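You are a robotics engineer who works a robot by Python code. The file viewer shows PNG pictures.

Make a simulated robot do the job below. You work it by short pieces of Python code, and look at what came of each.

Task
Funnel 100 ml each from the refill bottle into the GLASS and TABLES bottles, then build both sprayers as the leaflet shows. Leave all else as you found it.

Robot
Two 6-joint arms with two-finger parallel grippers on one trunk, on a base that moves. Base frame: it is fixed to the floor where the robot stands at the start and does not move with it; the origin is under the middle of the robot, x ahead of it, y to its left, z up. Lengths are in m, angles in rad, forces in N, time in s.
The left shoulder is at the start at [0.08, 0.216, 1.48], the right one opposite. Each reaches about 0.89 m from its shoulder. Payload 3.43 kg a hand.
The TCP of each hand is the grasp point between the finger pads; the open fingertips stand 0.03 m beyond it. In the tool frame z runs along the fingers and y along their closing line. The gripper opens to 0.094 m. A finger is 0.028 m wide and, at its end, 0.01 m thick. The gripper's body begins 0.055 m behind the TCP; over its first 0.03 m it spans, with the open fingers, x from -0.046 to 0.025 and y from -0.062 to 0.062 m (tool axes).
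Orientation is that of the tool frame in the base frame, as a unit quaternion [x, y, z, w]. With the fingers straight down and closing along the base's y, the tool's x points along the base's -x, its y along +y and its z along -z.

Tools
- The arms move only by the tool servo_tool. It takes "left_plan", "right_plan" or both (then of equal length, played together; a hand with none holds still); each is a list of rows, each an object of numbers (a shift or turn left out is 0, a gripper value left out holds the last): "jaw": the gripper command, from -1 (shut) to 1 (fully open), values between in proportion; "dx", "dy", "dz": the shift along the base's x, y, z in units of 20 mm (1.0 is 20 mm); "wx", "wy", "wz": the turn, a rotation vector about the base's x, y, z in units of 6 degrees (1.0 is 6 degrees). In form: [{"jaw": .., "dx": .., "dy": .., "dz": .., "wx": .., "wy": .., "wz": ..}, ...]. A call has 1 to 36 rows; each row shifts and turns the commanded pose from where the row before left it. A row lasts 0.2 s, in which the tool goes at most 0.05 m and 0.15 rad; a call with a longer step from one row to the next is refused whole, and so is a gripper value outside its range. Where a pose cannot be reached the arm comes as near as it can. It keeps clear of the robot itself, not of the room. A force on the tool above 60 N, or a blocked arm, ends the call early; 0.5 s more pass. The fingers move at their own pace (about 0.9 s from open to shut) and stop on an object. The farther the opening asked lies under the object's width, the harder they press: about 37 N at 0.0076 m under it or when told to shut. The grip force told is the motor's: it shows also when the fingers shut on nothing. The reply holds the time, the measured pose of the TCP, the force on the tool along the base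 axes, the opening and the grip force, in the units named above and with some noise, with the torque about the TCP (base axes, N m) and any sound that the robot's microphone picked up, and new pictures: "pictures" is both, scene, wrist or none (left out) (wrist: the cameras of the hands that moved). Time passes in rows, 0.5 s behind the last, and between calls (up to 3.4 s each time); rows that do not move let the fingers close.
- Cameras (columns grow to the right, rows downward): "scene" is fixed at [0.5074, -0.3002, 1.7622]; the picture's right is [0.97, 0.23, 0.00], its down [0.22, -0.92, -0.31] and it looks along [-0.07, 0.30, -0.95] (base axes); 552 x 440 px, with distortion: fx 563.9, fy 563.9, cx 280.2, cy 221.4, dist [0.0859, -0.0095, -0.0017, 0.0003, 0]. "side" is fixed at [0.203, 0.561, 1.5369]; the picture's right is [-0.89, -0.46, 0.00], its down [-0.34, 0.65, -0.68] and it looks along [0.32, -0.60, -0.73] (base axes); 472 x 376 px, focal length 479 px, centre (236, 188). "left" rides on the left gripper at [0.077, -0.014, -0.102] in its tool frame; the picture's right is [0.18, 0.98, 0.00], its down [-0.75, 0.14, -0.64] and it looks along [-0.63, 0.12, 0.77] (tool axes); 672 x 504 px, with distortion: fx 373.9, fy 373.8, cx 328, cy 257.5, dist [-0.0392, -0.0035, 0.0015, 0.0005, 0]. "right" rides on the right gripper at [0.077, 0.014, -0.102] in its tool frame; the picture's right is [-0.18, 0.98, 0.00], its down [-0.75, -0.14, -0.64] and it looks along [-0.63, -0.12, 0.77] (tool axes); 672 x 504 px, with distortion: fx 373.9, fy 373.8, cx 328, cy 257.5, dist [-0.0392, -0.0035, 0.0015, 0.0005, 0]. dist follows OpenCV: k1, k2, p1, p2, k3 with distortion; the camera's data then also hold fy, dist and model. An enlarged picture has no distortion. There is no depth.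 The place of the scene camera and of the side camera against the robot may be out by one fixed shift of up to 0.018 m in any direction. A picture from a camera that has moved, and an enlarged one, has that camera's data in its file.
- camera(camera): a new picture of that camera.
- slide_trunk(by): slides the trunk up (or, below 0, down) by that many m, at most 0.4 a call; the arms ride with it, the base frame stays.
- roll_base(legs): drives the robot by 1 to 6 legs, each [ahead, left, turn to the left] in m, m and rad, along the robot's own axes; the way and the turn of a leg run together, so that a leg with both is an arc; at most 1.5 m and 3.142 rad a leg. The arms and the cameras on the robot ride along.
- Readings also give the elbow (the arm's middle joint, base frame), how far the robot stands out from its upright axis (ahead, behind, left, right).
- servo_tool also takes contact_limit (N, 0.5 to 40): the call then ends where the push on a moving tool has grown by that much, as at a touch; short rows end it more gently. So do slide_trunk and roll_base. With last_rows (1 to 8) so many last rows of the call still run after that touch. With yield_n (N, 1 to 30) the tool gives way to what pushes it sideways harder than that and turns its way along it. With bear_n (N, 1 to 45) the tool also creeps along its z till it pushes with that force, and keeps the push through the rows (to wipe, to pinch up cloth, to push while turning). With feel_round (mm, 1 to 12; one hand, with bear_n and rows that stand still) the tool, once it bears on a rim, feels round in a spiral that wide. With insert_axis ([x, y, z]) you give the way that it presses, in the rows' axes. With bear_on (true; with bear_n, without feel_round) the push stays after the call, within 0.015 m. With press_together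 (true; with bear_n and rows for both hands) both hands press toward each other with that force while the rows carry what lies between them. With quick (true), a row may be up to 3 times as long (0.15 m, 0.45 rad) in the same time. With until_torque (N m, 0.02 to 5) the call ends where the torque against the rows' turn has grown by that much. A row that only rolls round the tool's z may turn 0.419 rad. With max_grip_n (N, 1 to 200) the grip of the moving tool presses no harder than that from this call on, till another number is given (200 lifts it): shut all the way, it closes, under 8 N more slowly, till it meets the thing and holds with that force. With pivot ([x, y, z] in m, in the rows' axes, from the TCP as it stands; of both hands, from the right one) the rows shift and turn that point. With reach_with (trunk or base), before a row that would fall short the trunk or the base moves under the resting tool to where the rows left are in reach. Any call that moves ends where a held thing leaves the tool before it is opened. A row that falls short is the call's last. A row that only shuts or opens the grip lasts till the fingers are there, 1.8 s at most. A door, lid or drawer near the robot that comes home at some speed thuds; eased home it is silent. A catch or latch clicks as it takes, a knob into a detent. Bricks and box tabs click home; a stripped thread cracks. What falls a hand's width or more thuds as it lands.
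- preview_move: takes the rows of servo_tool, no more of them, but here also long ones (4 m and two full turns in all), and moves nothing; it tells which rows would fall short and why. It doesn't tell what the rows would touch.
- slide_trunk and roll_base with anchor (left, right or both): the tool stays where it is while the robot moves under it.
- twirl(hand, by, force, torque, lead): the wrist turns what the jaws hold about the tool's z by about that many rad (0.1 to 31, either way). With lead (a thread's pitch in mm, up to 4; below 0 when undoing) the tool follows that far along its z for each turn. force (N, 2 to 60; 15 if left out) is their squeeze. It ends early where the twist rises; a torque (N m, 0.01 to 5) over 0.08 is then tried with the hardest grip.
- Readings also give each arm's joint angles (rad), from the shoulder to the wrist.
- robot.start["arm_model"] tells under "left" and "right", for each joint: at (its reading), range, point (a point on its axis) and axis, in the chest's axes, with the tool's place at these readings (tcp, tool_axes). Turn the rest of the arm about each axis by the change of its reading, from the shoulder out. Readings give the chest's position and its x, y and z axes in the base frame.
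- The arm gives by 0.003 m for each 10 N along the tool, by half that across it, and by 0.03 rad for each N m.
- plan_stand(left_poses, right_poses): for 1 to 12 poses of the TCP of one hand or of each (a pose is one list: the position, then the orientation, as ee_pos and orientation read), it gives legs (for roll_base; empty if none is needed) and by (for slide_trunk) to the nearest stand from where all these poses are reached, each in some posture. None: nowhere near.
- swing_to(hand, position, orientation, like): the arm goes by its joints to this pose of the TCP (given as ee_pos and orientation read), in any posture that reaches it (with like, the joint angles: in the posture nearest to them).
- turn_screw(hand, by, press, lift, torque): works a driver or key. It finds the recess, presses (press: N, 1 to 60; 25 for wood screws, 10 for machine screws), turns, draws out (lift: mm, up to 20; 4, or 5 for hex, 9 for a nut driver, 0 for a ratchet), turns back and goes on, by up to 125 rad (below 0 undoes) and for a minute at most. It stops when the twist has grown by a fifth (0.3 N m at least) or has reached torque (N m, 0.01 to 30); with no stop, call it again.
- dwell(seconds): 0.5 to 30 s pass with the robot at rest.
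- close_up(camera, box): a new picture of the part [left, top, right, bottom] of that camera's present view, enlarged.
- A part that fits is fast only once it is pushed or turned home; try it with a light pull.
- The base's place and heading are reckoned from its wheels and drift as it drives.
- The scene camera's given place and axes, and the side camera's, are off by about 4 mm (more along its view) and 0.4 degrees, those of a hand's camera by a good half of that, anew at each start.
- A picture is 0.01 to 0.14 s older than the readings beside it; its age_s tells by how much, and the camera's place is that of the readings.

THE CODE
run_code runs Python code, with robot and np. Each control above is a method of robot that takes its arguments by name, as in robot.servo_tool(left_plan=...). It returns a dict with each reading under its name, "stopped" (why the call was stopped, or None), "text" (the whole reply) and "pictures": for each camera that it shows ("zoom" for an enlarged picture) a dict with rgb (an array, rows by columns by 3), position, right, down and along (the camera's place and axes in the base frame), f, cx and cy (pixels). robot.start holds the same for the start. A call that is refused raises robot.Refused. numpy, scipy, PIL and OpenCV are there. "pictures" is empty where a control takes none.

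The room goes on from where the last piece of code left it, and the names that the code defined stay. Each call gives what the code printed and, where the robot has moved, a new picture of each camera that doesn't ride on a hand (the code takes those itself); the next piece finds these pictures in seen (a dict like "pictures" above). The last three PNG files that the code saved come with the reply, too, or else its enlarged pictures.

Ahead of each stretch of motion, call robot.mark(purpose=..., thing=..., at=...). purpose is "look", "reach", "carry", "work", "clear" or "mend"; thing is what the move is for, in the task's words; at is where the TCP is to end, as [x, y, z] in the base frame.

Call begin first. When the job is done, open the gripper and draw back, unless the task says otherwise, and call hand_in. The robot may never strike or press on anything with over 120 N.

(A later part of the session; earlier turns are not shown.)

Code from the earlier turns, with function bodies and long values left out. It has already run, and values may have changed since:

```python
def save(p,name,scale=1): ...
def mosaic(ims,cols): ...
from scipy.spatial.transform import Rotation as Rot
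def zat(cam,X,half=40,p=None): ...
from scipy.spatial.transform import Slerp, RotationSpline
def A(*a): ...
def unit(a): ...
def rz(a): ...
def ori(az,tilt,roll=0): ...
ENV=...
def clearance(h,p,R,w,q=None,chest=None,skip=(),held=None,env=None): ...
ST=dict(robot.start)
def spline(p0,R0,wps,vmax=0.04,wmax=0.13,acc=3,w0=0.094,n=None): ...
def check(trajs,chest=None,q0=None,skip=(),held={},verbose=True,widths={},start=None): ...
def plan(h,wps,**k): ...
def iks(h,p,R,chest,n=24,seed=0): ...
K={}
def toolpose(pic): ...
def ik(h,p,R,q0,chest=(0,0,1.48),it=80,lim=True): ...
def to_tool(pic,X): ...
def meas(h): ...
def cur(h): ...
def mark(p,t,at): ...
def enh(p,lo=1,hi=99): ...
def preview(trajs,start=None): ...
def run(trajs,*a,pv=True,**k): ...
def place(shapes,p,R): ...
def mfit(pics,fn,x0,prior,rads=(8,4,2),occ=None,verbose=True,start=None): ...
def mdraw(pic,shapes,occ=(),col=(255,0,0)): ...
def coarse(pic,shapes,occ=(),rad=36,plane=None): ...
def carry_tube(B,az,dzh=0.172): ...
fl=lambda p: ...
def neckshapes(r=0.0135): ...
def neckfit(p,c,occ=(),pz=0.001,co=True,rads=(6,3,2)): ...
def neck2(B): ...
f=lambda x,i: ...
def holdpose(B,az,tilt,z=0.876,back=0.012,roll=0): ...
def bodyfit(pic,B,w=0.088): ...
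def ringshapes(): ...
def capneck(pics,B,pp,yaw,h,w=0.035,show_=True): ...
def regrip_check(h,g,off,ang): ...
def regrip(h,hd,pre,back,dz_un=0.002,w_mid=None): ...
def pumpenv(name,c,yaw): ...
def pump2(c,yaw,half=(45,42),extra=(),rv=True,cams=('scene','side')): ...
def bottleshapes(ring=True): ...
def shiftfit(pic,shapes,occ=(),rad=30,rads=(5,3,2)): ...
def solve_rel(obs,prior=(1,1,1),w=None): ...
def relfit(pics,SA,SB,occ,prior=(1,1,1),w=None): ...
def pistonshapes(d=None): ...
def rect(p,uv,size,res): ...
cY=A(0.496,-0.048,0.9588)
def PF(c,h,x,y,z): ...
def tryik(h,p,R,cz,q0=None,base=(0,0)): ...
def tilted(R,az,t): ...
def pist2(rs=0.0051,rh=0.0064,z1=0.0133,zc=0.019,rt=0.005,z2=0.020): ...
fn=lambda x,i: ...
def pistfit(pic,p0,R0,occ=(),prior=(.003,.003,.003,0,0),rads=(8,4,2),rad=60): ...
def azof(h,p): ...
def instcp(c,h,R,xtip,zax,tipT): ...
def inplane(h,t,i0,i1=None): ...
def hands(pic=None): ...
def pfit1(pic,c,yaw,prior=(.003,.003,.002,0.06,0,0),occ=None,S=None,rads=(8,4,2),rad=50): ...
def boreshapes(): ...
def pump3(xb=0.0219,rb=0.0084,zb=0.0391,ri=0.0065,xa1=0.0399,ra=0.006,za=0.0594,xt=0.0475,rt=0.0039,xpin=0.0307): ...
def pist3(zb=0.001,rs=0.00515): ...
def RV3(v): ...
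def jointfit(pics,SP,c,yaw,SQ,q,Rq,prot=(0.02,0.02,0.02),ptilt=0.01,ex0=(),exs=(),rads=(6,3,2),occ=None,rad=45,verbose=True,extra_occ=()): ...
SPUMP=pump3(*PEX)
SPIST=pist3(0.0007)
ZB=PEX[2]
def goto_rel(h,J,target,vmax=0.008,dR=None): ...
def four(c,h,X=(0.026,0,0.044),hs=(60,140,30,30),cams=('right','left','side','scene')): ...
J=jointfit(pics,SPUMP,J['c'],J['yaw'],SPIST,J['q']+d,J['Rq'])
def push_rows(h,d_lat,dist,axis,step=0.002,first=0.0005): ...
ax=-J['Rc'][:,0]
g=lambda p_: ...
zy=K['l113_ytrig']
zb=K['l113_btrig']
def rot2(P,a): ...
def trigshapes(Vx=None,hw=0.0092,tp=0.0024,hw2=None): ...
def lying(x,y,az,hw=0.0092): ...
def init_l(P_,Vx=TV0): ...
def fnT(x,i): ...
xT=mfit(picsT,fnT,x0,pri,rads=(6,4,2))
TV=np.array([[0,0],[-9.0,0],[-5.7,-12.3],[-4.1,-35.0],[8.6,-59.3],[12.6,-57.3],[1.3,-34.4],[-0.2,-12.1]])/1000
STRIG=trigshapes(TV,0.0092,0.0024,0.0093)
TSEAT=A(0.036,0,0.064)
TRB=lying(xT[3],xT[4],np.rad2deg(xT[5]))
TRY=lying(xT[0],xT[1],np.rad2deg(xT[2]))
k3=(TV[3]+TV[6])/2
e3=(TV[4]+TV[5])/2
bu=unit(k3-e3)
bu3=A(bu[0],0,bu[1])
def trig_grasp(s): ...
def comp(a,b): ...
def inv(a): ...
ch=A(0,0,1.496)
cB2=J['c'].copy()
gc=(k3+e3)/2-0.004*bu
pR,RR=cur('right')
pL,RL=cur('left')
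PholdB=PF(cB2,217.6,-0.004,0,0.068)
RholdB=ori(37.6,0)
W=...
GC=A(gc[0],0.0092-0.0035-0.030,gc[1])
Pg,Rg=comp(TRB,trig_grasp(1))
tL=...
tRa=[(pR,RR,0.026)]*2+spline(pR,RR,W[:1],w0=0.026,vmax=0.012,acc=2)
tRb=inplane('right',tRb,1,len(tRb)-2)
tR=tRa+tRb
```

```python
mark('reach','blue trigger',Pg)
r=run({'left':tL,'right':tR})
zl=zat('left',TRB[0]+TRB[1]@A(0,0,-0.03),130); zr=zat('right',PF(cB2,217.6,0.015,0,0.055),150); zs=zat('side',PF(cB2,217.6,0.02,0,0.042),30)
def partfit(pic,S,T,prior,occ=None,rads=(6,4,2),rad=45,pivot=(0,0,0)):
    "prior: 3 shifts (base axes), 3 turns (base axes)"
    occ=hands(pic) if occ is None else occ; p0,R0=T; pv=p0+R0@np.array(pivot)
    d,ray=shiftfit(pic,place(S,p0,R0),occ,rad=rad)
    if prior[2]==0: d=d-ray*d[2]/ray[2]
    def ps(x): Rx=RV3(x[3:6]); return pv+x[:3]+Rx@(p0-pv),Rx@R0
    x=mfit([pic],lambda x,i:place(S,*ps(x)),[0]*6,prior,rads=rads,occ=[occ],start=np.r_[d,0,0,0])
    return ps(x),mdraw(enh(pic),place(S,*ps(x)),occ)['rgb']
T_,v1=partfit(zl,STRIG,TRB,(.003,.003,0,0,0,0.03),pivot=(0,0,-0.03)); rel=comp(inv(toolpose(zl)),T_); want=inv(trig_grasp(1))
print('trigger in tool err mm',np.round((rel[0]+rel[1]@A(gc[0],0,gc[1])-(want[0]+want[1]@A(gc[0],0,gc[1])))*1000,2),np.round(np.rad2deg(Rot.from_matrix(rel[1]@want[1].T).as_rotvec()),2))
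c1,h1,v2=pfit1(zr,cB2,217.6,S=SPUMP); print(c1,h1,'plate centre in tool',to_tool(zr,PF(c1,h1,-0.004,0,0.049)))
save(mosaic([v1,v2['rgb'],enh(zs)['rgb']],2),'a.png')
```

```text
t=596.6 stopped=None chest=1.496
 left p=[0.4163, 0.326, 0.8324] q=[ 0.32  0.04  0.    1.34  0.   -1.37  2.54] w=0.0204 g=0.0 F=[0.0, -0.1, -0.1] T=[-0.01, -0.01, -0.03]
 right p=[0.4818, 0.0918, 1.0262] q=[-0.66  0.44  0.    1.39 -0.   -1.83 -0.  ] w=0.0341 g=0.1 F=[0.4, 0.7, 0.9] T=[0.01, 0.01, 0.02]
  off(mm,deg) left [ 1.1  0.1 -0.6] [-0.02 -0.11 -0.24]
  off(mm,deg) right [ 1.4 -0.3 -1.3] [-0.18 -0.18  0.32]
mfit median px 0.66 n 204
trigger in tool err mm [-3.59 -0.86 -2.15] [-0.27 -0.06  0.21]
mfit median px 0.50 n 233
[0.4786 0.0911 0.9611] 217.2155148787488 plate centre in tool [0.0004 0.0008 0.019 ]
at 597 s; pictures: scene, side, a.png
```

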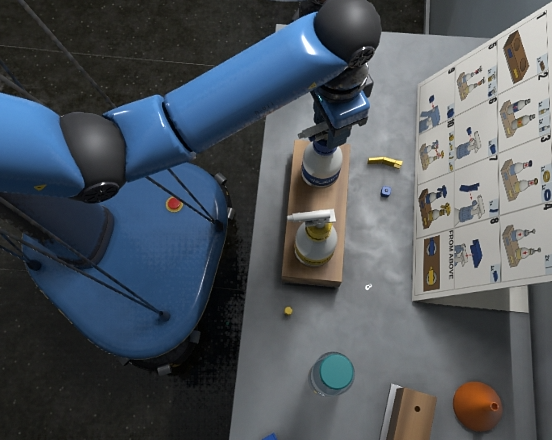

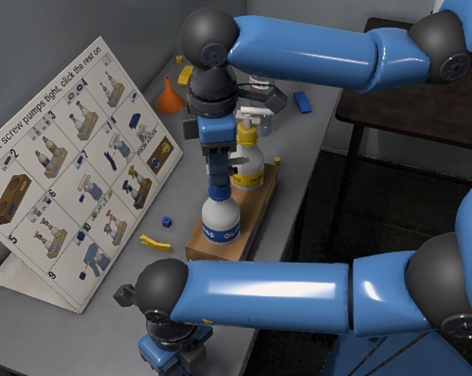

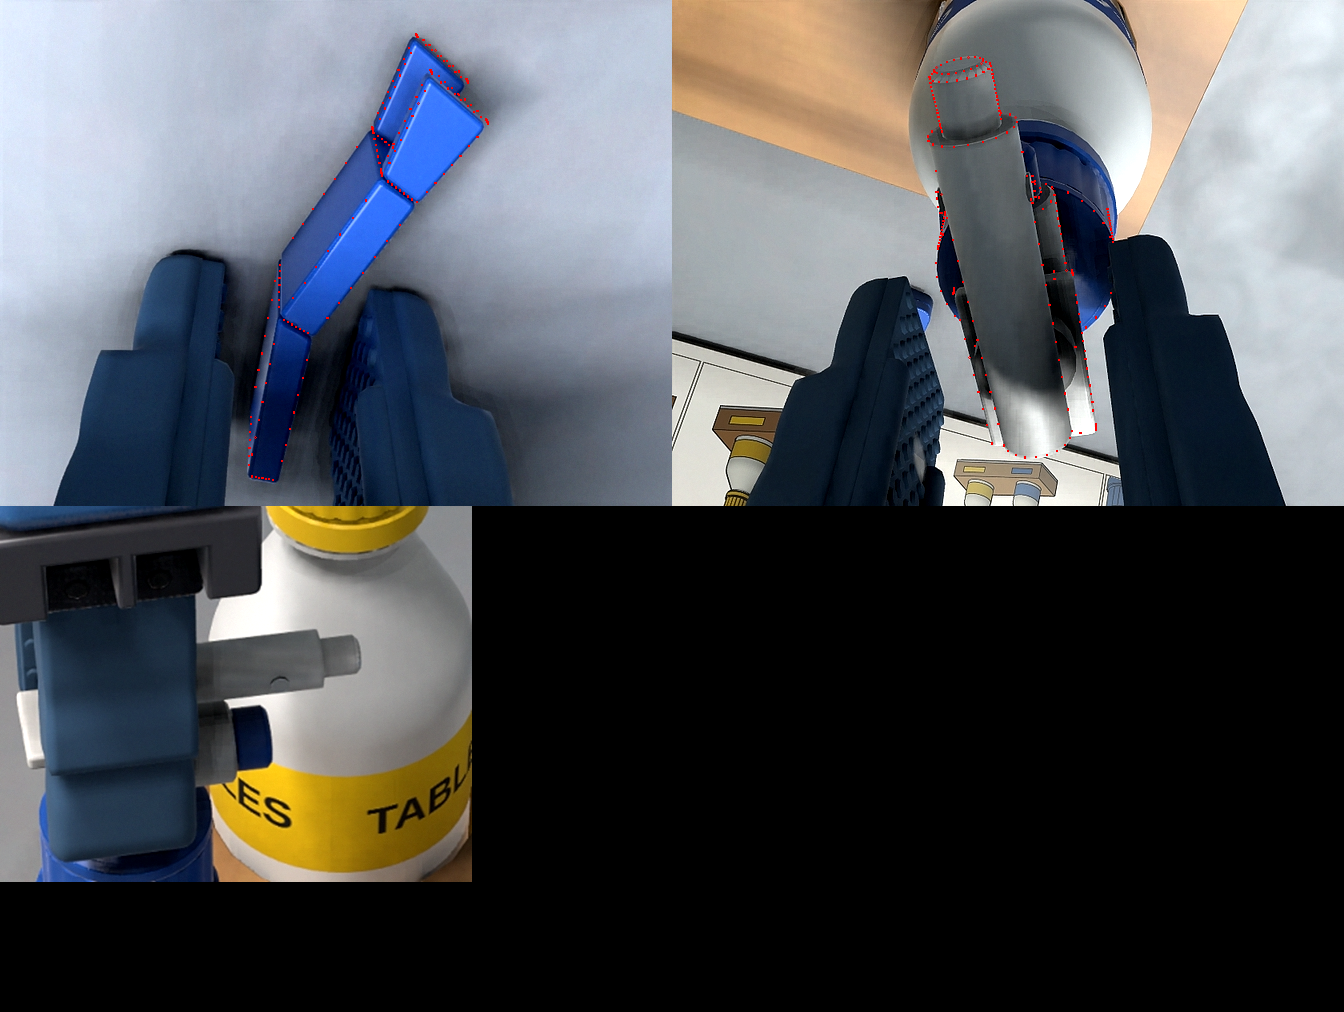

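```python
K['l120_btrig']=zl
T_,v1=partfit(zl,STRIG,T_,(.003,.003,.003,0.01,0.01,0.03),pivot=(0,0,-0.03)); rel=comp(inv(toolpose(zl)),T_)
def terr(rel): 
    e=rel[0]+rel[1]@A(gc[0],0,gc[1])-(want[0]+want[1]@A(gc[0],0,gc[1])); print('trigger in tool err mm',np.round(e*1000,2),np.round(np.rad2deg(Rot.from_matrix(rel[1]@want[1].T).as_rotvec()),2)); return e
e=terr(rel); print(toolpose(zl)[0],T_[0])
# refine shape with this close view plus the two earlier ones
picsT=[zy,zb,zl]; Ts=[TRY,TRB,T_]
def fnT(x,i):
    p0,R0=Ts[i]; return place(trigshapes(x[18:34],x[34],x[35],x[36]),p0+x[6*i:6*i+3],RV3(x[6*i+3:6*i+6])@R0)
x0=np.r_[np.zeros(18),TV.ravel(),0.0092,0.0024,0.0093]; pri=np.r_[[.002,.002,.001,.005,.005,.02]*3,[0.0004]*16,.0005,.0005,.0005]; pri[18:20]=0; pri[18+10]=0.0001
xT2=mfit(picsT,fnT,x0,pri,rads=(5,3,2),occ=[(),(),hands(zl)]); print(np.round(xT2[18:34].reshape(8,2)*1000,1).tolist(),np.round(xT2[34:]*1000,2),np.round(xT2[:18]*1000,1))
save(mosaic([v1,mdraw(enh(zl),fnT(xT2,2),hands(zl))['rgb']],2),'a.png',1.4)
```

```text
mfit median px 0.51 n 212
trigger in tool err mm [-4.3  -0.98 -1.56] [ 0.42 -0.47  0.33]
[0.416  0.3267 0.8309] [0.4529 0.299  0.8076]
mfit median px 0.46 n 708
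[[0.0, 0.0], [-9.0, 0.2], [-5.7, -12.4], [-4.1, -35.1], [8.5, -59.3], [12.6, -57.5], [1.3, -34.4], [-0.2, -12.0]] [9.28 2.64 9.37] [-0.1 -0.   0.  -0.9  0.5  0.5 -0.1 -0.1  0.5 -4.3 -1.5  1.5 -0.1 -0.  -0.5  0.6  0.8  1.8]
at 597 s; pictures: a.png
```

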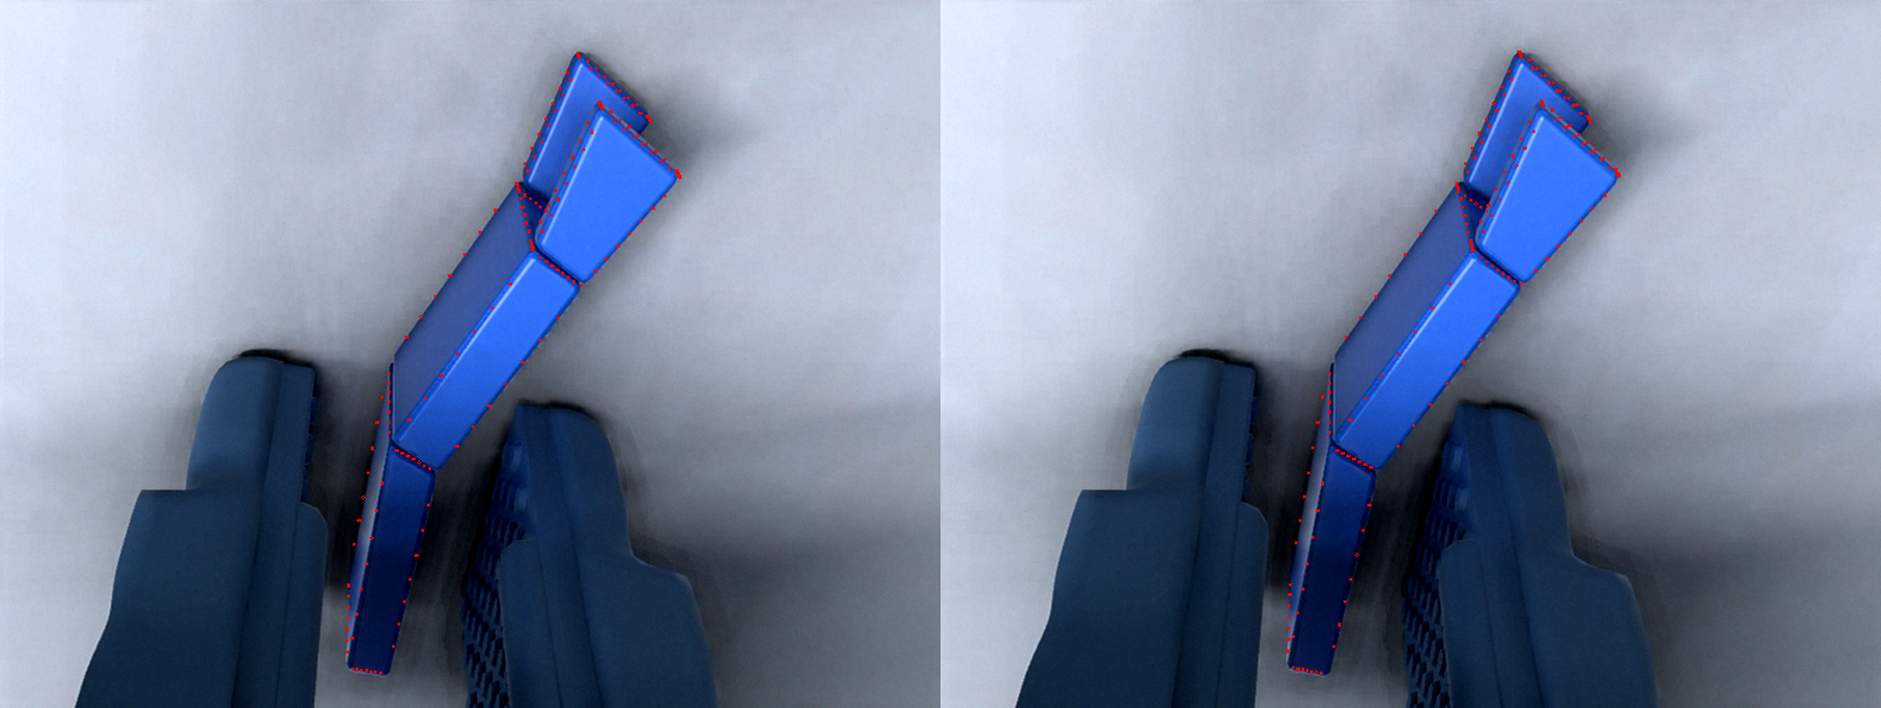

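```python
pl_,Rl_=cur('left'); pr_,Rr_=cur('right')
pl2=pl_+Rl_@A(-0.0042,-0.0005,0); pr2=pr_+Rr_@A(0,0.0016,0)
r=run({'left':[(pl_+(pl2-pl_)*0.6,Rl_,0.016),(pl2,Rl_,0.012),(pl2,Rl_,0.0)],'right':[(pr2,Rr_,0.03),(pr2,Rr_,0.026),(pr2,Rr_,0.0)]},free=False,max_grip_n=200)
zl=zat('left',T_[0]+T_[1]@A(0,0,-0.025),130)
T_,v1=partfit(zl,STRIG,T_,(.003,.003,.003,0.01,0.01,0.03),pivot=(0,0,-0.03)); relT=comp(inv(toolpose(zl)),T_); e=terr(relT)
zr=zat('right',PF(cB2,217.6,0.015,0,0.055),150)
c1,h1,v2=pfit1(zr,c1,217.6,S=SPUMP); print(c1,h1,'plate centre in tool',to_tool(zr,PF(c1,h1,-0.004,0,0.049)))
save(mosaic([v1,v2['rgb']],2),'a.png')
```

```text
t=602.6 stopped=None chest=1.496
 left p=[0.4145, 0.3278, 0.8315] q=[ 0.32  0.03  0.    1.35  0.   -1.37  2.53] w=0.0039 g=36.5 F=[1.1, -0.6, 0.0] T=[-0.01, -0.03, 0.0]
 right p=[0.4807, 0.0932, 1.0273] q=[-0.66  0.45  0.    1.39 -0.   -1.84 -0.  ] w=0.0183 g=36.8 F=[0.9, 0.5, 0.2] T=[0.03, 0.02, 0.02]
  off(mm,deg) left [ 2.9  0.2 -1.3] [-0.01 -0.08 -0.17]
  off(mm,deg) right [ 0.9 -0.1  0.2] [-0.13 -0.13  0.22]
mfit median px 0.48 n 177
trigger in tool err mm [-0.11 -0.32 -0.31] [ 0.97 -0.74  0.48]
mfit median px 0.47 n 181
[0.4781 0.0906 0.9608] 217.60874927228323 plate centre in tool [ 0.0007 -0.0007  0.0183]
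at 604 s; pictures: scene, side, a.png
```

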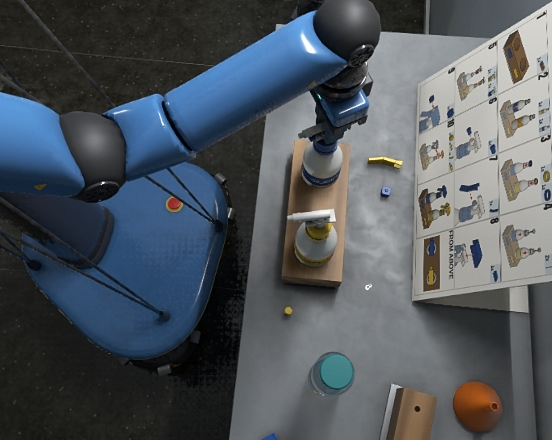

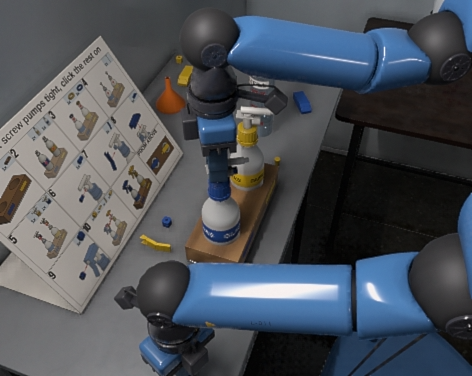

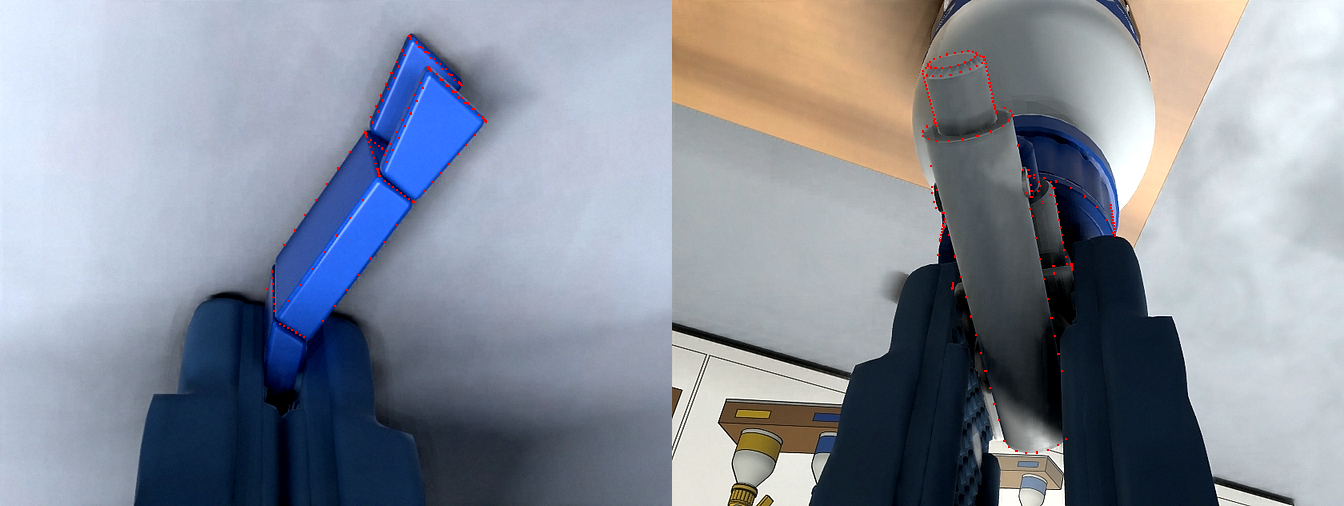

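```python
ENV.pop('btrig',None)
relT=(want[0]+A(-0.0001,0,-0.0003),want[1]); hB3=217.6; cB3=A(0.4775,0.0905,0.9603); pumpenv('bpump',cB3,hB3)
def tcp_for(T,rel): return comp(T,inv(rel))
Ppre,Rins=tcp_for((PF(cB3,hB3,0.036+0.026,0,0.064),rz(hB3)),relT); print(Ppre)
p0,R0=cur('left')
sl=Slerp([0,1],Rot.from_matrix([R0,Rins])); print(np.rad2deg(Rot.from_matrix(Rins@R0.T).as_rotvec()))
W=[(p0+A(0,0,0.035),sl(0.03).as_matrix(),0),(A(0.405,0.26,0.94),sl(0.45).as_matrix(),0),(Ppre-0.06*Rins[:,2]+PF((0,0,0),hB3,0.006,0,0),sl(0.93).as_matrix(),0),(Ppre,Rins,0)]
tL=spline(p0,R0,W,w0=0,vmax=0.035,acc=4)
hT=np.array([relT[0]+relT[1]@A(x_,y_,z_) for x_,z_ in TV for y_ in(-0.0092,0.0092)])
q,st=check({'left':tL},held={'left':hT},widths={'left':0.004},skip=('table',))
print(preview({'left':tL}))
```

```text
[0.4087 0.0678 0.9743]
[-66.7336 -60.4634  -7.2218]
rows 17 {'left': {'err': 0.0, 'dq': 0.18, 'marg': 0.48, 'err_i': 16, 'dq_i': 13, 'j': (6, 0)}} armarm (0.0406, 'leftfinger', 'rightfinger', 16)
  near: [('l', 'bpump2', 0.0057, 'held', 16), ('l', 'bpump3', 0.0259, 'finger', 16), ('l', 'bpump', 0.0315, 'finger', 16), ('l', 'Gneck', 0.0341, 'finger', 16), ('l', 'Gfl', 0.0448, 'finger', 14), ('l', 'Gsh', 0.0818, 'held', 9), ('l', 'Gbody', 0.0914, 'held', 8)]
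  q: {'left': array([ 0.07, -0.3 ,  0.  ,  1.44,  1.84, -1.04,  1.54])}
left hand would fall short: row 11, 12, 13, 14 (row 11: the arm would meet the robot's body; short by 0.028 m and 0.122 rad; another posture of the arm reaches the last pose; with reach_with the robot looks for a place from which the rows are in reach)
at 607 s; pictures: scene, side
```

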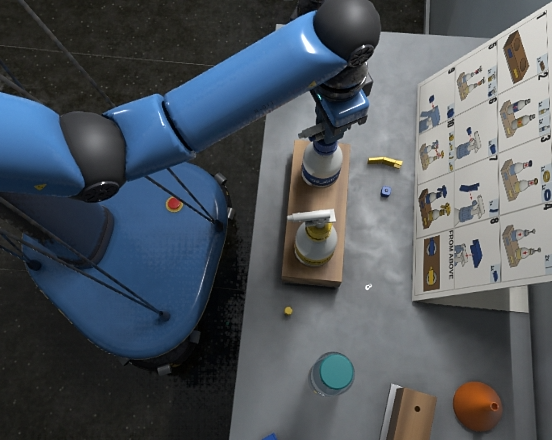

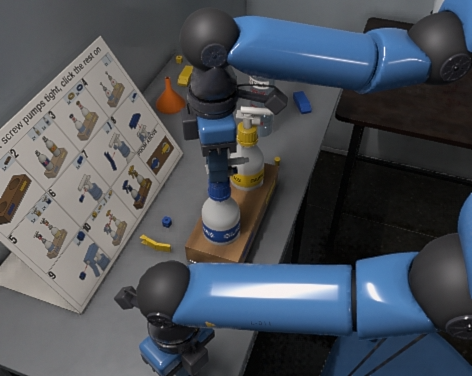

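```python
def qlist(h,t,ch=None,q0=None):
    ch=np.array(ST['chest position']) if ch is None else ch; qq=np.array(ST[h+'_joint angles']) if q0 is None else q0; out=[]
    for t_ in t: qq,e=ik(h,t_[0],t_[1],qq,ch); out.append(qq)
    return np.array(out)
print(np.round(qlist('left',tL)[8:,:4],2))
for (w1,s1,b,s2) in ((A(0.43,0.25,0.915),0.35,0.045,0.85),(A(0.42,0.22,0.92),0.4,0.03,0.88)):
    W=[(p0+A(0.003,-0.002,0.035),sl(0.03).as_matrix(),0),(w1,sl(s1).as_matrix(),0),(Ppre-b*Rins[:,2]+A(0.012,0.0,-0.008),sl(s2).as_matrix(),0),(Ppre,Rins,0)]
    tL=spline(p0,R0,W,w0=0,vmax=0.035,acc=4)
    q,st=check({'left':tL},held={'left':hT},widths={'left':0.004},skip=('table',))
    print(np.round(qlist('left',tL)[8:,:2],2).tolist()); print(preview({'left':tL}))
```

```text
[[ 0.57 -0.26  0.    1.78]
 [ 0.56 -0.31  0.    1.77]
 [ 0.54 -0.35  0.    1.76]
 [ 0.49 -0.39  0.    1.72]
 [ 0.41 -0.41  0.    1.66]
 [ 0.28 -0.4   0.    1.58]
 [ 0.16 -0.35  0.    1.51]
 [ 0.1  -0.32  0.    1.47]
 [ 0.07 -0.3   0.    1.44]]
rows 16 {'left': {'err': 0.0, 'dq': 0.19, 'marg': 0.48, 'err_i': 15, 'dq_i': 12, 'j': (6, 0)}} armarm (0.0406, 'leftfinger', 'rightfinger', 15)
  near: [('l', 'bpump2', 0.0027, 'held', 13), ('l', 'bpump3', 0.0184, 'held', 11), ('l', 'bpump', 0.0209, 'held', 10), ('l', 'Gneck', 0.0244, 'held', 10), ('l', 'Gfl', 0.0291, 'held', 10), ('l', 'Gsh', 0.0376, 'held', 9), ('l', 'Gbody', 0.0468, 'held', 8)]
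  q: {'left': array([ 0.07, -0.3 ,  0.  ,  1.44,  1.84, -1.04,  1.54])}
[[0.38, -0.26], [0.36, -0.31], [0.33, -0.35], [0.27, -0.37], [0.2, -0.37], [0.14, -0.34], [0.09, -0.31], [0.07, -0.3]]
every row is in reach
rows 16 {'left': {'err': 0.0, 'dq': 0.19, 'marg': 0.48, 'err_i': 15, 'dq_i': 12, 'j': (6, 0)}} armarm (0.0403, 'leftfinger', 'rightfinger', 14)
  near: [('l', 'bpump2', 0.0007, 'held', 13), ('l', 'bpump3', 0.0079, 'held', 11), ('l', 'bpump', 0.0097, 'held', 10), ('l', 'Gneck', 0.0129, 'held', 10), ('l', 'Gfl', 0.0185, 'held', 9), ('l', 'Gsh', 0.0276, 'held', 9), ('l', 'Gbody', 0.0356, 'held', 8)]
  q: {'left': array([ 0.07, -0.3 ,  0.  ,  1.44,  1.84, -1.04,  1.54])}
[[0.33, -0.28], [0.31, -0.31], [0.28, -0.34], [0.23, -0.35], [0.17, -0.35], [0.12, -0.33], [0.09, -0.31], [0.07, -0.3]]
every row is in reach
at 611 s; pictures: scene, side
```

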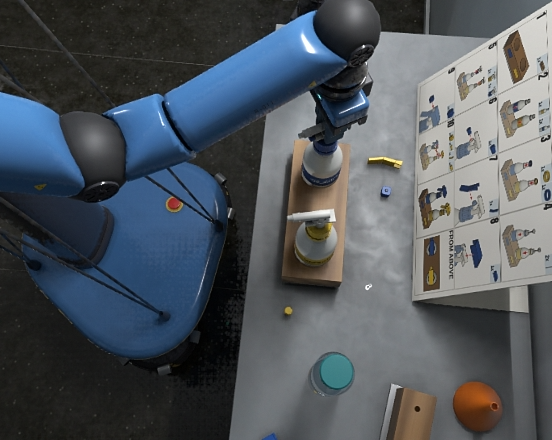

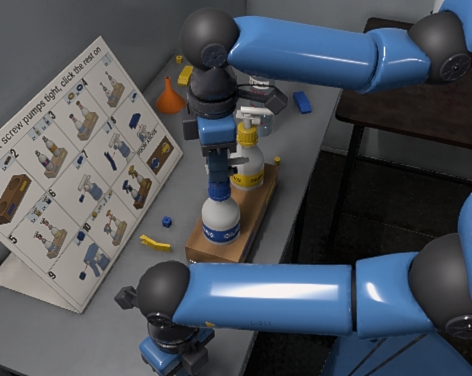

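```python
def pathscore(h,t,held,w,skip=()):
    Q=qlist(h,t); ch=np.array(ST['chest position'])
    cl=[clearance(h,t_[0],t_[1],w,q_,ch,skip,held)[0][0] for t_,q_ in zip(t,Q)]
    return np.array(cl),Q
res=[]
for w1 in (A(0.43,0.25,0.915),A(0.41,0.21,0.905)):
  for s1 in (0.3,0.42):
    for (dx_,dy_,dz_) in ((0.01,-0.03,-0.02),(0.015,-0.02,-0.02),(0.005,-0.03,-0.025),(0.012,-0.02,-0.01)):
      for s2 in (0.75,0.85):
        W=[(p0+A(0.003,-0.002,0.035),sl(0.03).as_matrix(),0),(w1,sl(s1).as_matrix(),0),(Ppre+PF((0,0,0),hB3,dx_,dy_,dz_),sl(s2).as_matrix(),0),(Ppre,Rins,0)]
        t=spline(p0,R0,W,w0=0,vmax=0.035,acc=4); cl,Q=pathscore('left',t[6:],hT,0.004,('table',))
        res.append((round(cl[:-3].min(),4),round(cl.min(),4),round(float((np.sin(Q[:,0])*-Q[:,1]).max()),3),round(Q[:,1].min(),2),len(t),w1.tolist(),s1,(dx_,dy_,dz_),s2,t))
for r_ in sorted([r_ for r_ in res if r_[2]<0.125],key=lambda r_:-r_[0])[:8]: print(r_[:-1])
```

```text
(np.float64(0.0196), np.float64(0.0057), 0.107, np.float64(-0.39), 17, [0.43, 0.25, 0.915], 0.42, (0.01, -0.03, -0.02), 0.85)
(np.float64(0.0177), np.float64(0.0057), 0.106, np.float64(-0.38), 16, [0.43, 0.25, 0.915], 0.42, (0.005, -0.03, -0.025), 0.85)
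(np.float64(0.0176), np.float64(0.0057), 0.095, np.float64(-0.4), 16, [0.41, 0.21, 0.905], 0.42, (0.01, -0.03, -0.02), 0.85)
(np.float64(0.0173), np.float64(0.0057), 0.095, np.float64(-0.38), 16, [0.41, 0.21, 0.905], 0.42, (0.005, -0.03, -0.025), 0.85)
(np.float64(0.0156), np.float64(0.0057), 0.096, np.float64(-0.42), 18, [0.43, 0.25, 0.915], 0.42, (0.01, -0.03, -0.02), 0.75)
(np.float64(0.0152), np.float64(0.0057), 0.087, np.float64(-0.42), 17, [0.41, 0.21, 0.905], 0.42, (0.01, -0.03, -0.02), 0.75)
(np.float64(0.0145), np.float64(0.0057), 0.091, np.float64(-0.4), 16, [0.43, 0.25, 0.915], 0.3, (0.01, -0.03, -0.02), 0.85)
(np.float64(0.0145), np.float64(0.0057), 0.075, np.float64(-0.4), 17, [0.41, 0.21, 0.905], 0.3, (0.01, -0.03, -0.02), 0.85)
at 611 s; pictures: none, as the robot has not moved
```

```python
best=sorted([r_ for r_ in res if r_[2]<0.125],key=lambda r_:-r_[0])[0]; tL=best[-1]
mark('carry','blue trigger',Ppre)
r=run({'left':tL})
Xw=PF(cB3,hB3,0.043,0,0.048)
pics=[zat('left',Xw,150),zat('right',PF(cB3,hB3,0.04,0,0.058),150),zat('side',Xw,36),zat('scene',Xw,36)]
save(mosaic([enh(z_)['rgb'] for z_ in pics],2),'a.png')
```

```text
t=615.5 stopped=None chest=1.496
 left p=[0.4118, 0.0692, 0.9736] q=[ 0.08 -0.29  0.    1.43  1.84 -1.05  1.54] w=0.0039 g=37.4 F=[-1.0, -0.6, 0.2] T=[0.01, 0.05, -0.03]
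  off(mm,deg) left [ 3.1  1.4 -0.7] [0.01 0.07 0.08]
at 617 s; pictures: scene, side, a.png
```

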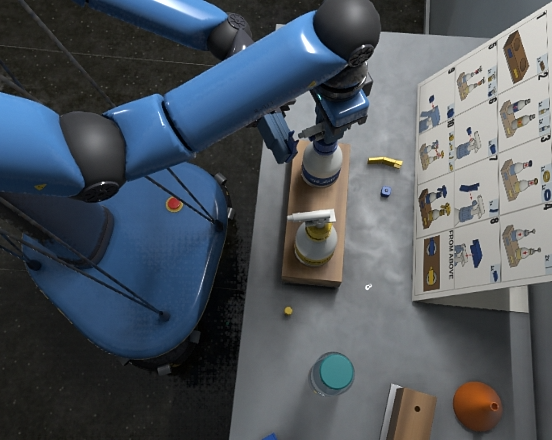

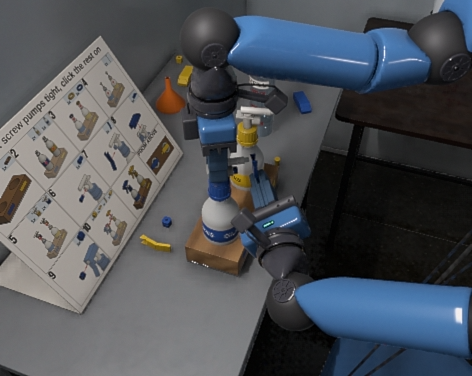

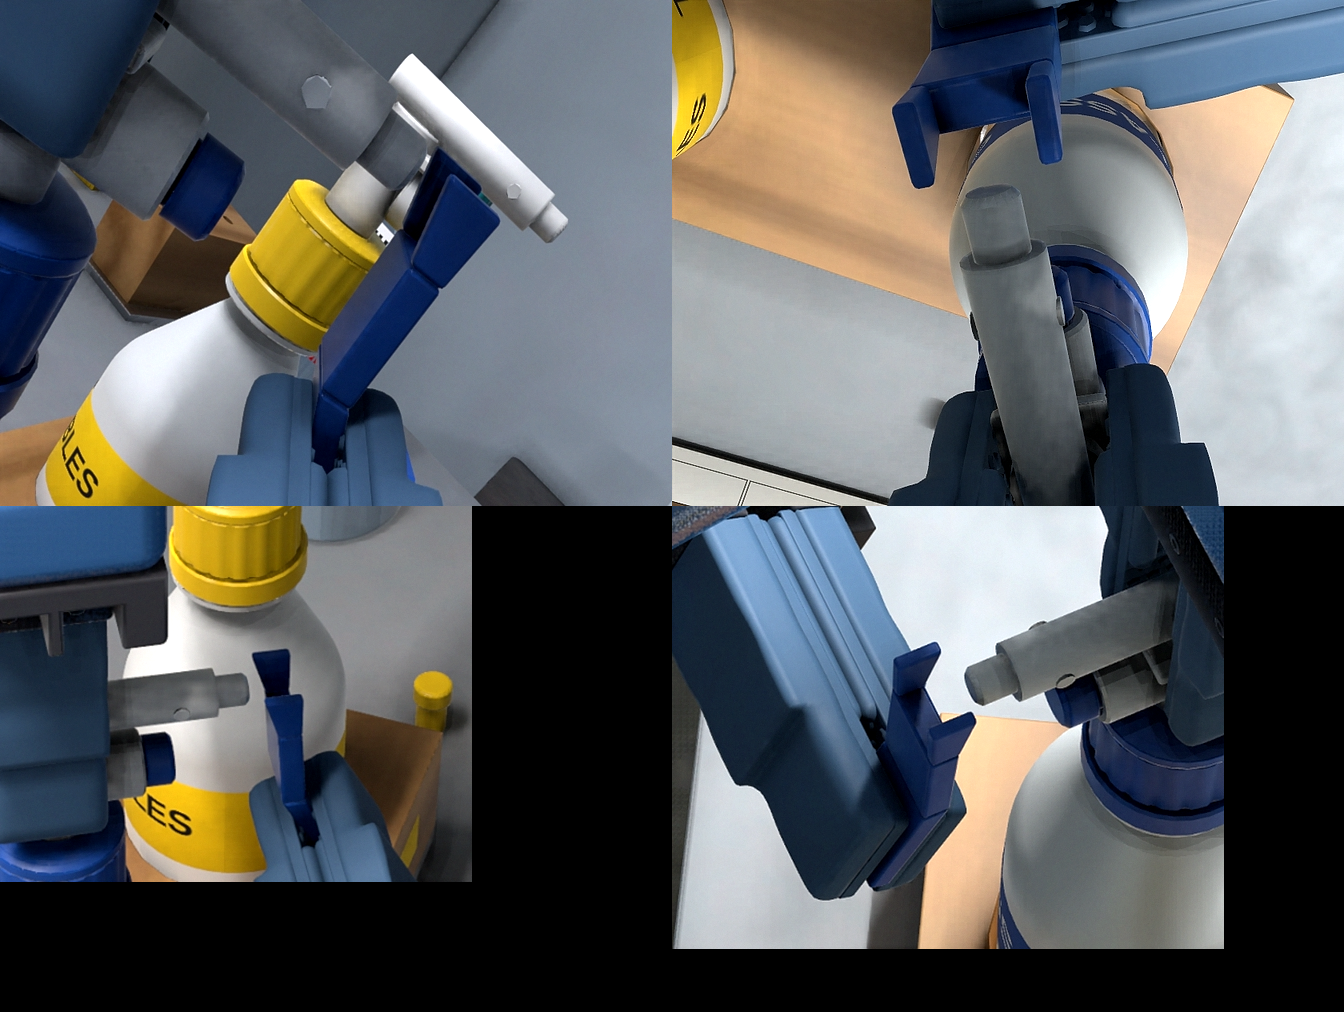

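```python
Rpist=np.c_[A(0,1,0),A(0,0,1),A(1,0,0)]
def pumpP(e=(0.0097,)): return SPUMP+place(SPIST,A(e[0],0,ZB),Rpist)
STRIG=trigshapes(TV,0.00925,0.0025,0.0093)
Tq=comp(meas('left'),relT)
J=jointfit(pics,pumpP,cB3,hB3,STRIG,Tq[0],Tq[1],ex0=(0.0097,),exs=(0.001,),rads=(8,5,3,2))
def rdeg(R): return np.round(np.rad2deg(Rot.from_matrix(R).as_rotvec()),2)
print('rot',rdeg(J['Rrel'])); save(mosaic(J['views'],2),'a.png')
```

```text
first rel [-1.7  0.8 -0.2] [np.float64(0.34), np.float64(0.1), np.float64(0.26), np.float64(0.26)] pic shifts [[-0.6, 0.2, -2.0], [0.6, 0.1, 0.2], [-0.6, 0.5, -0.7], [-0.7, -0.7, -0.3]]
mfit median px 0.50 n 1570
pump [0.4773 0.0905 0.9596] 217.82 up [-0.0026 -0.0005  1.    ] | part in pump frame mm [59.37 -0.86 63.2 ] extras [9.55]
rot [-0.72 -0.27 -0.29]
at 617 s; pictures: a.png
```

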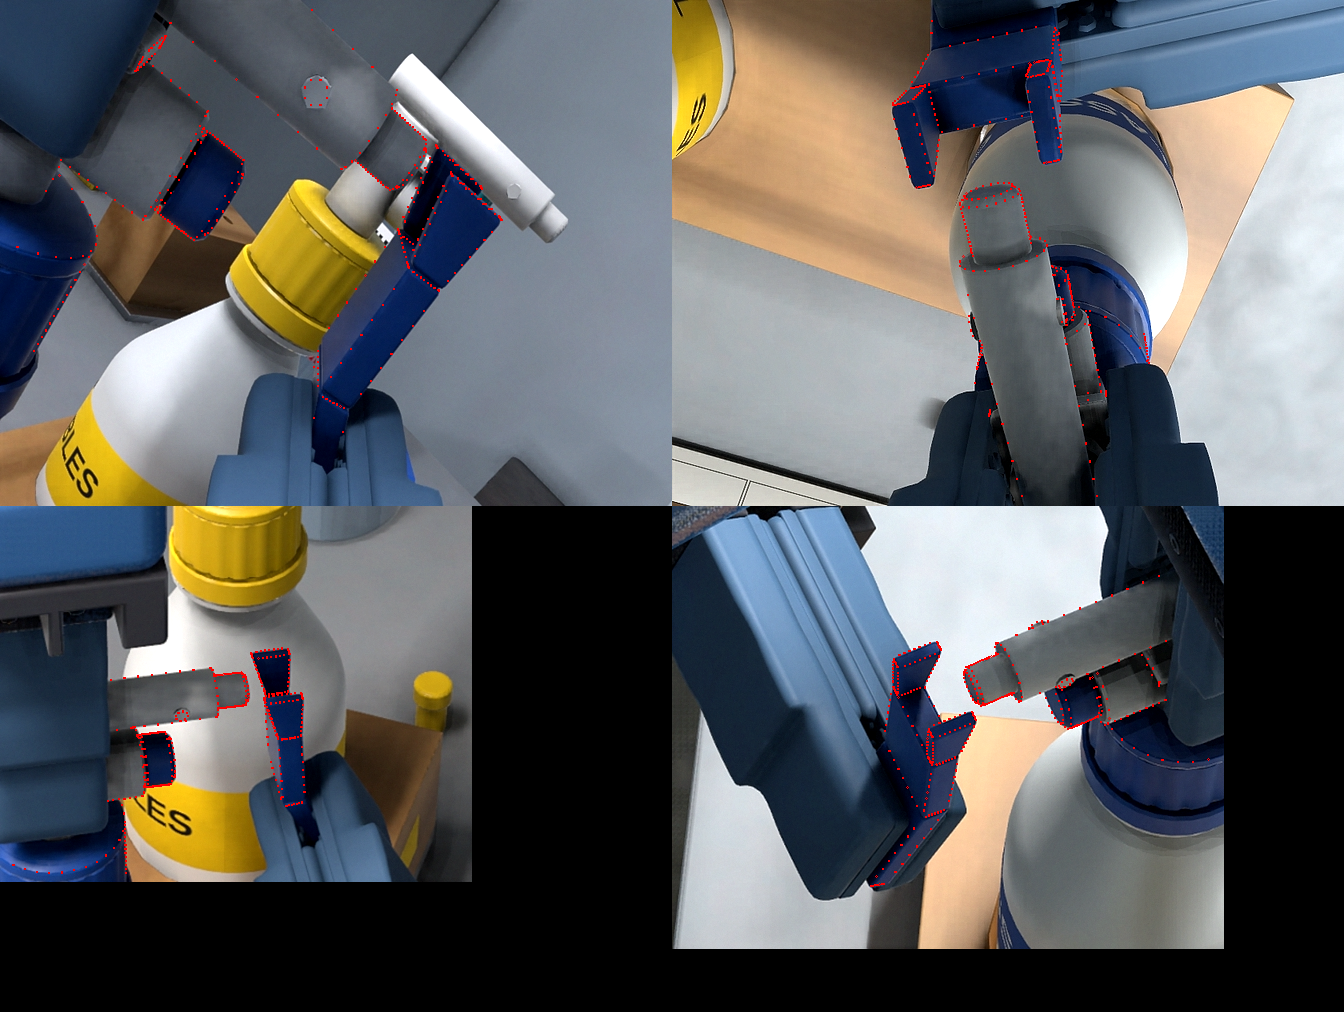

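```python
def delta_to(J,pos,Rrel=None,rot=1.0):
    Rrel=np.eye(3) if Rrel is None else Rrel
    dR=RV3(rot*Rot.from_matrix(J['Rc']@Rrel@J['Rq'].T).as_rotvec()); tq=J['c']+J['Rc']@np.array(pos)
    return dR,tq
def move_part(h,J,pos,Rrel=None,rot=1.0,vmax=0.004,**k):
    dR,tq=delta_to(J,pos,Rrel,rot); p,R=cur(h); t=plan(h,[(tq+dR@(p-J['q']),dR@R)],vmax=vmax,wmax=0.02,acc=2)
    r=run({h:t},free=False,**k); return tq,dR@J['Rq']
q_,Rq_=move_part('left',J,(0.0515,0,0.064))
SPP=pumpP((0.0096,))
def four2(c,h,X=(0.038,0,0.05),hs=(130,130,32,32)):
    Xw=PF(c,h,*X); return [zat(k,Xw,s) for k,s in zip(('left','right','side','scene'),hs)]
pics=four2(J['c'],J['yaw'])
J=jointfit(pics,SPP,J['c'],J['yaw'],STRIG,q_,Rq_,rads=(8,5,3,2),rad=30)
print('rot',rdeg(J['Rrel'])); save(mosaic(J['views'],2),'a.png')
```

```text
t=621.4 stopped=None chest=1.496
 left p=[0.4165, 0.0721, 0.9741] q=[ 0.09 -0.27  0.    1.42  1.85 -1.06  1.53] w=0.0039 g=37.5 F=[0.5, 0.6, 0.3] T=[-0.02, 0.0, -0.03]
  off(mm,deg) left [-0.4  0.2 -0.5] [ 0.16 -0.23  0.02]
first rel [-0.8 -0.4  0.8] [np.float64(0.27), np.float64(0.11), np.float64(0.19), np.float64(0.19)] pic shifts [[0.4, 0.8, -1.8], [1.0, 0.3, 0.4], [-0.3, 0.3, -0.4], [-0.6, -0.3, -0.1]]
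mfit median px 0.50 n 1492
pump [0.4773 0.0911 0.9595] 217.87 up [-0.0029 -0.0012  1.    ] | part in pump frame mm [52.44 -0.35 64.9 ] extras []
rot [0.21 0.31 0.15]
at 622 s; pictures: scene, side, a.png
```

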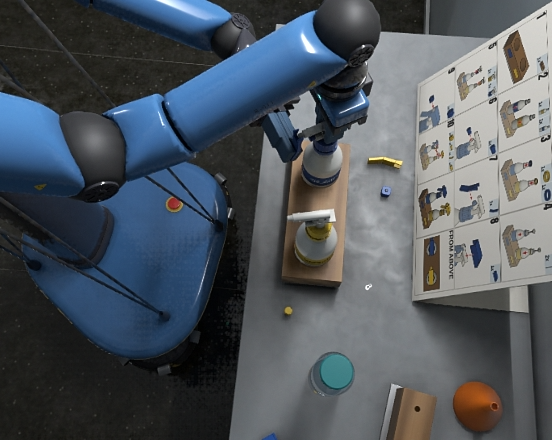

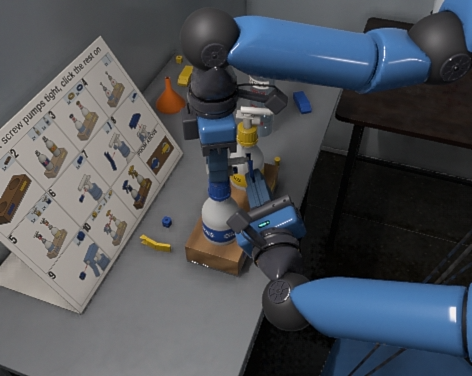

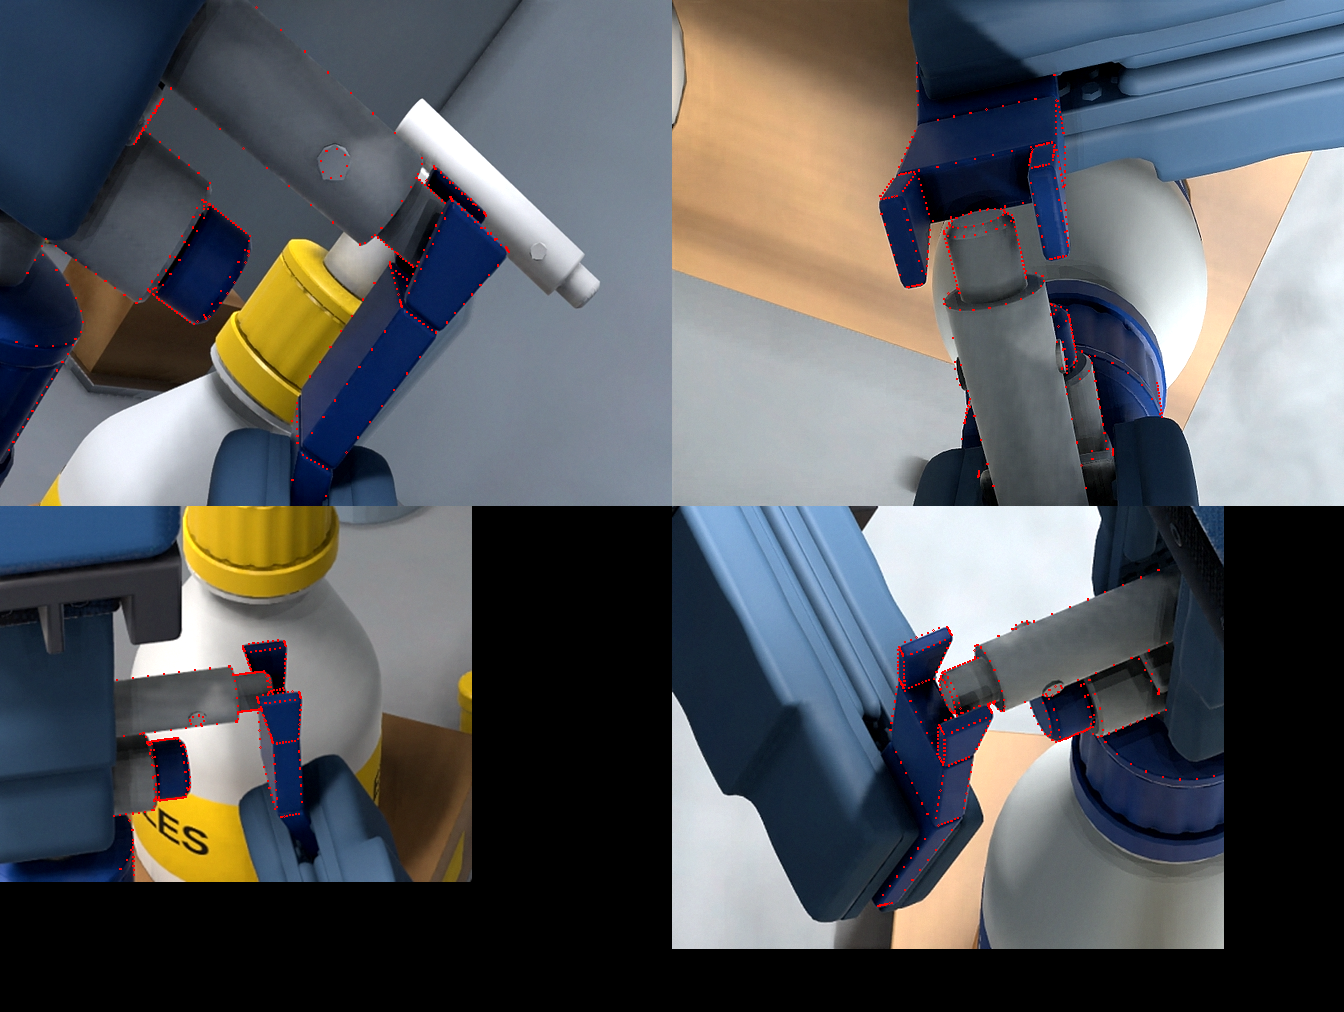

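```python
ax=-J['Rc'][:,0]; pm0=meas('left')[0]; ph0=meas('right')[0]
mark('work','blue trigger',cur('left')[0]+0.0165*ax)
t=push_rows('left',J['Rc']@A(0,0.00035,-0.0008),0.0215,ax,step=0.0018)
r=run({'left':t+[t[-1]]},contact_limit=12,free=False); print(ST['right_force'],'adv',(meas('left')[0]-pm0)@ax,'holder moved',(meas('right')[0]-ph0)@ax)
pics=four2(J['c'],J['yaw'],X=(0.03,0,0.05))
q_=J['c']+J['Rc']@A(0.036,0,0.064)
try:
    J3=jointfit(pics,SPP,J['c'],J['yaw'],STRIG,q_,J['Rq'],rads=(8,5,3,2),rad=40); print('rot',rdeg(J3['Rrel'])); save(mosaic(J3['views'],2),'a.png')
except Exception as e: print(e); save(mosaic([enh(z_)['rgb'] for z_ in pics],2),'a.png')
```

```text
t=626.2 stopped=stopped in row 14 (left hand): the force on the tool changed by as much as was asked; the commanded pose now lies on the row's line, as far along as the tool got chest=1.496
 left p=[0.4305, 0.0828, 0.9723] q=[ 0.13 -0.23  0.    1.38  1.81 -1.1   1.55] w=0.0039 g=36.8 F=[-0.9, -1.3, -1.2] T=[-0.11, 0.11, -0.03]
 heard: snap
 stopped in row 14 (left hand): the force on the tool changed by as much as was asked; the commanded pose now lies on the row's line, as far along as the tool got
  off(mm,deg) left [-3.5 -2.  -1.6] [ 0.03  0.12 -0.31]
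[0.7, 0.7, -1.1] adv 0.017614525864489576 holder moved 0.0005437113326768472
first rel [ 0.1  0.  -0.3] [np.float64(0.16), np.float64(0.11), np.float64(0.22), np.float64(0.07)] pic shifts [[1.1, 1.0, -1.8], [1.6, -0.7, 0.5], [0.7, 0.3, 0.1], [0.3, -0.1, -0.1]]
mfit median px 0.50 n 1272
pump [0.4779 0.0913 0.9595] 217.65 up [0.0028 0.0004 1.    ] | part in pump frame mm [36.15 -0.11 63.69] extras []
rot [ 0.38  0.38 -0.08]
at 627 s; pictures: scene, side, a.png
```

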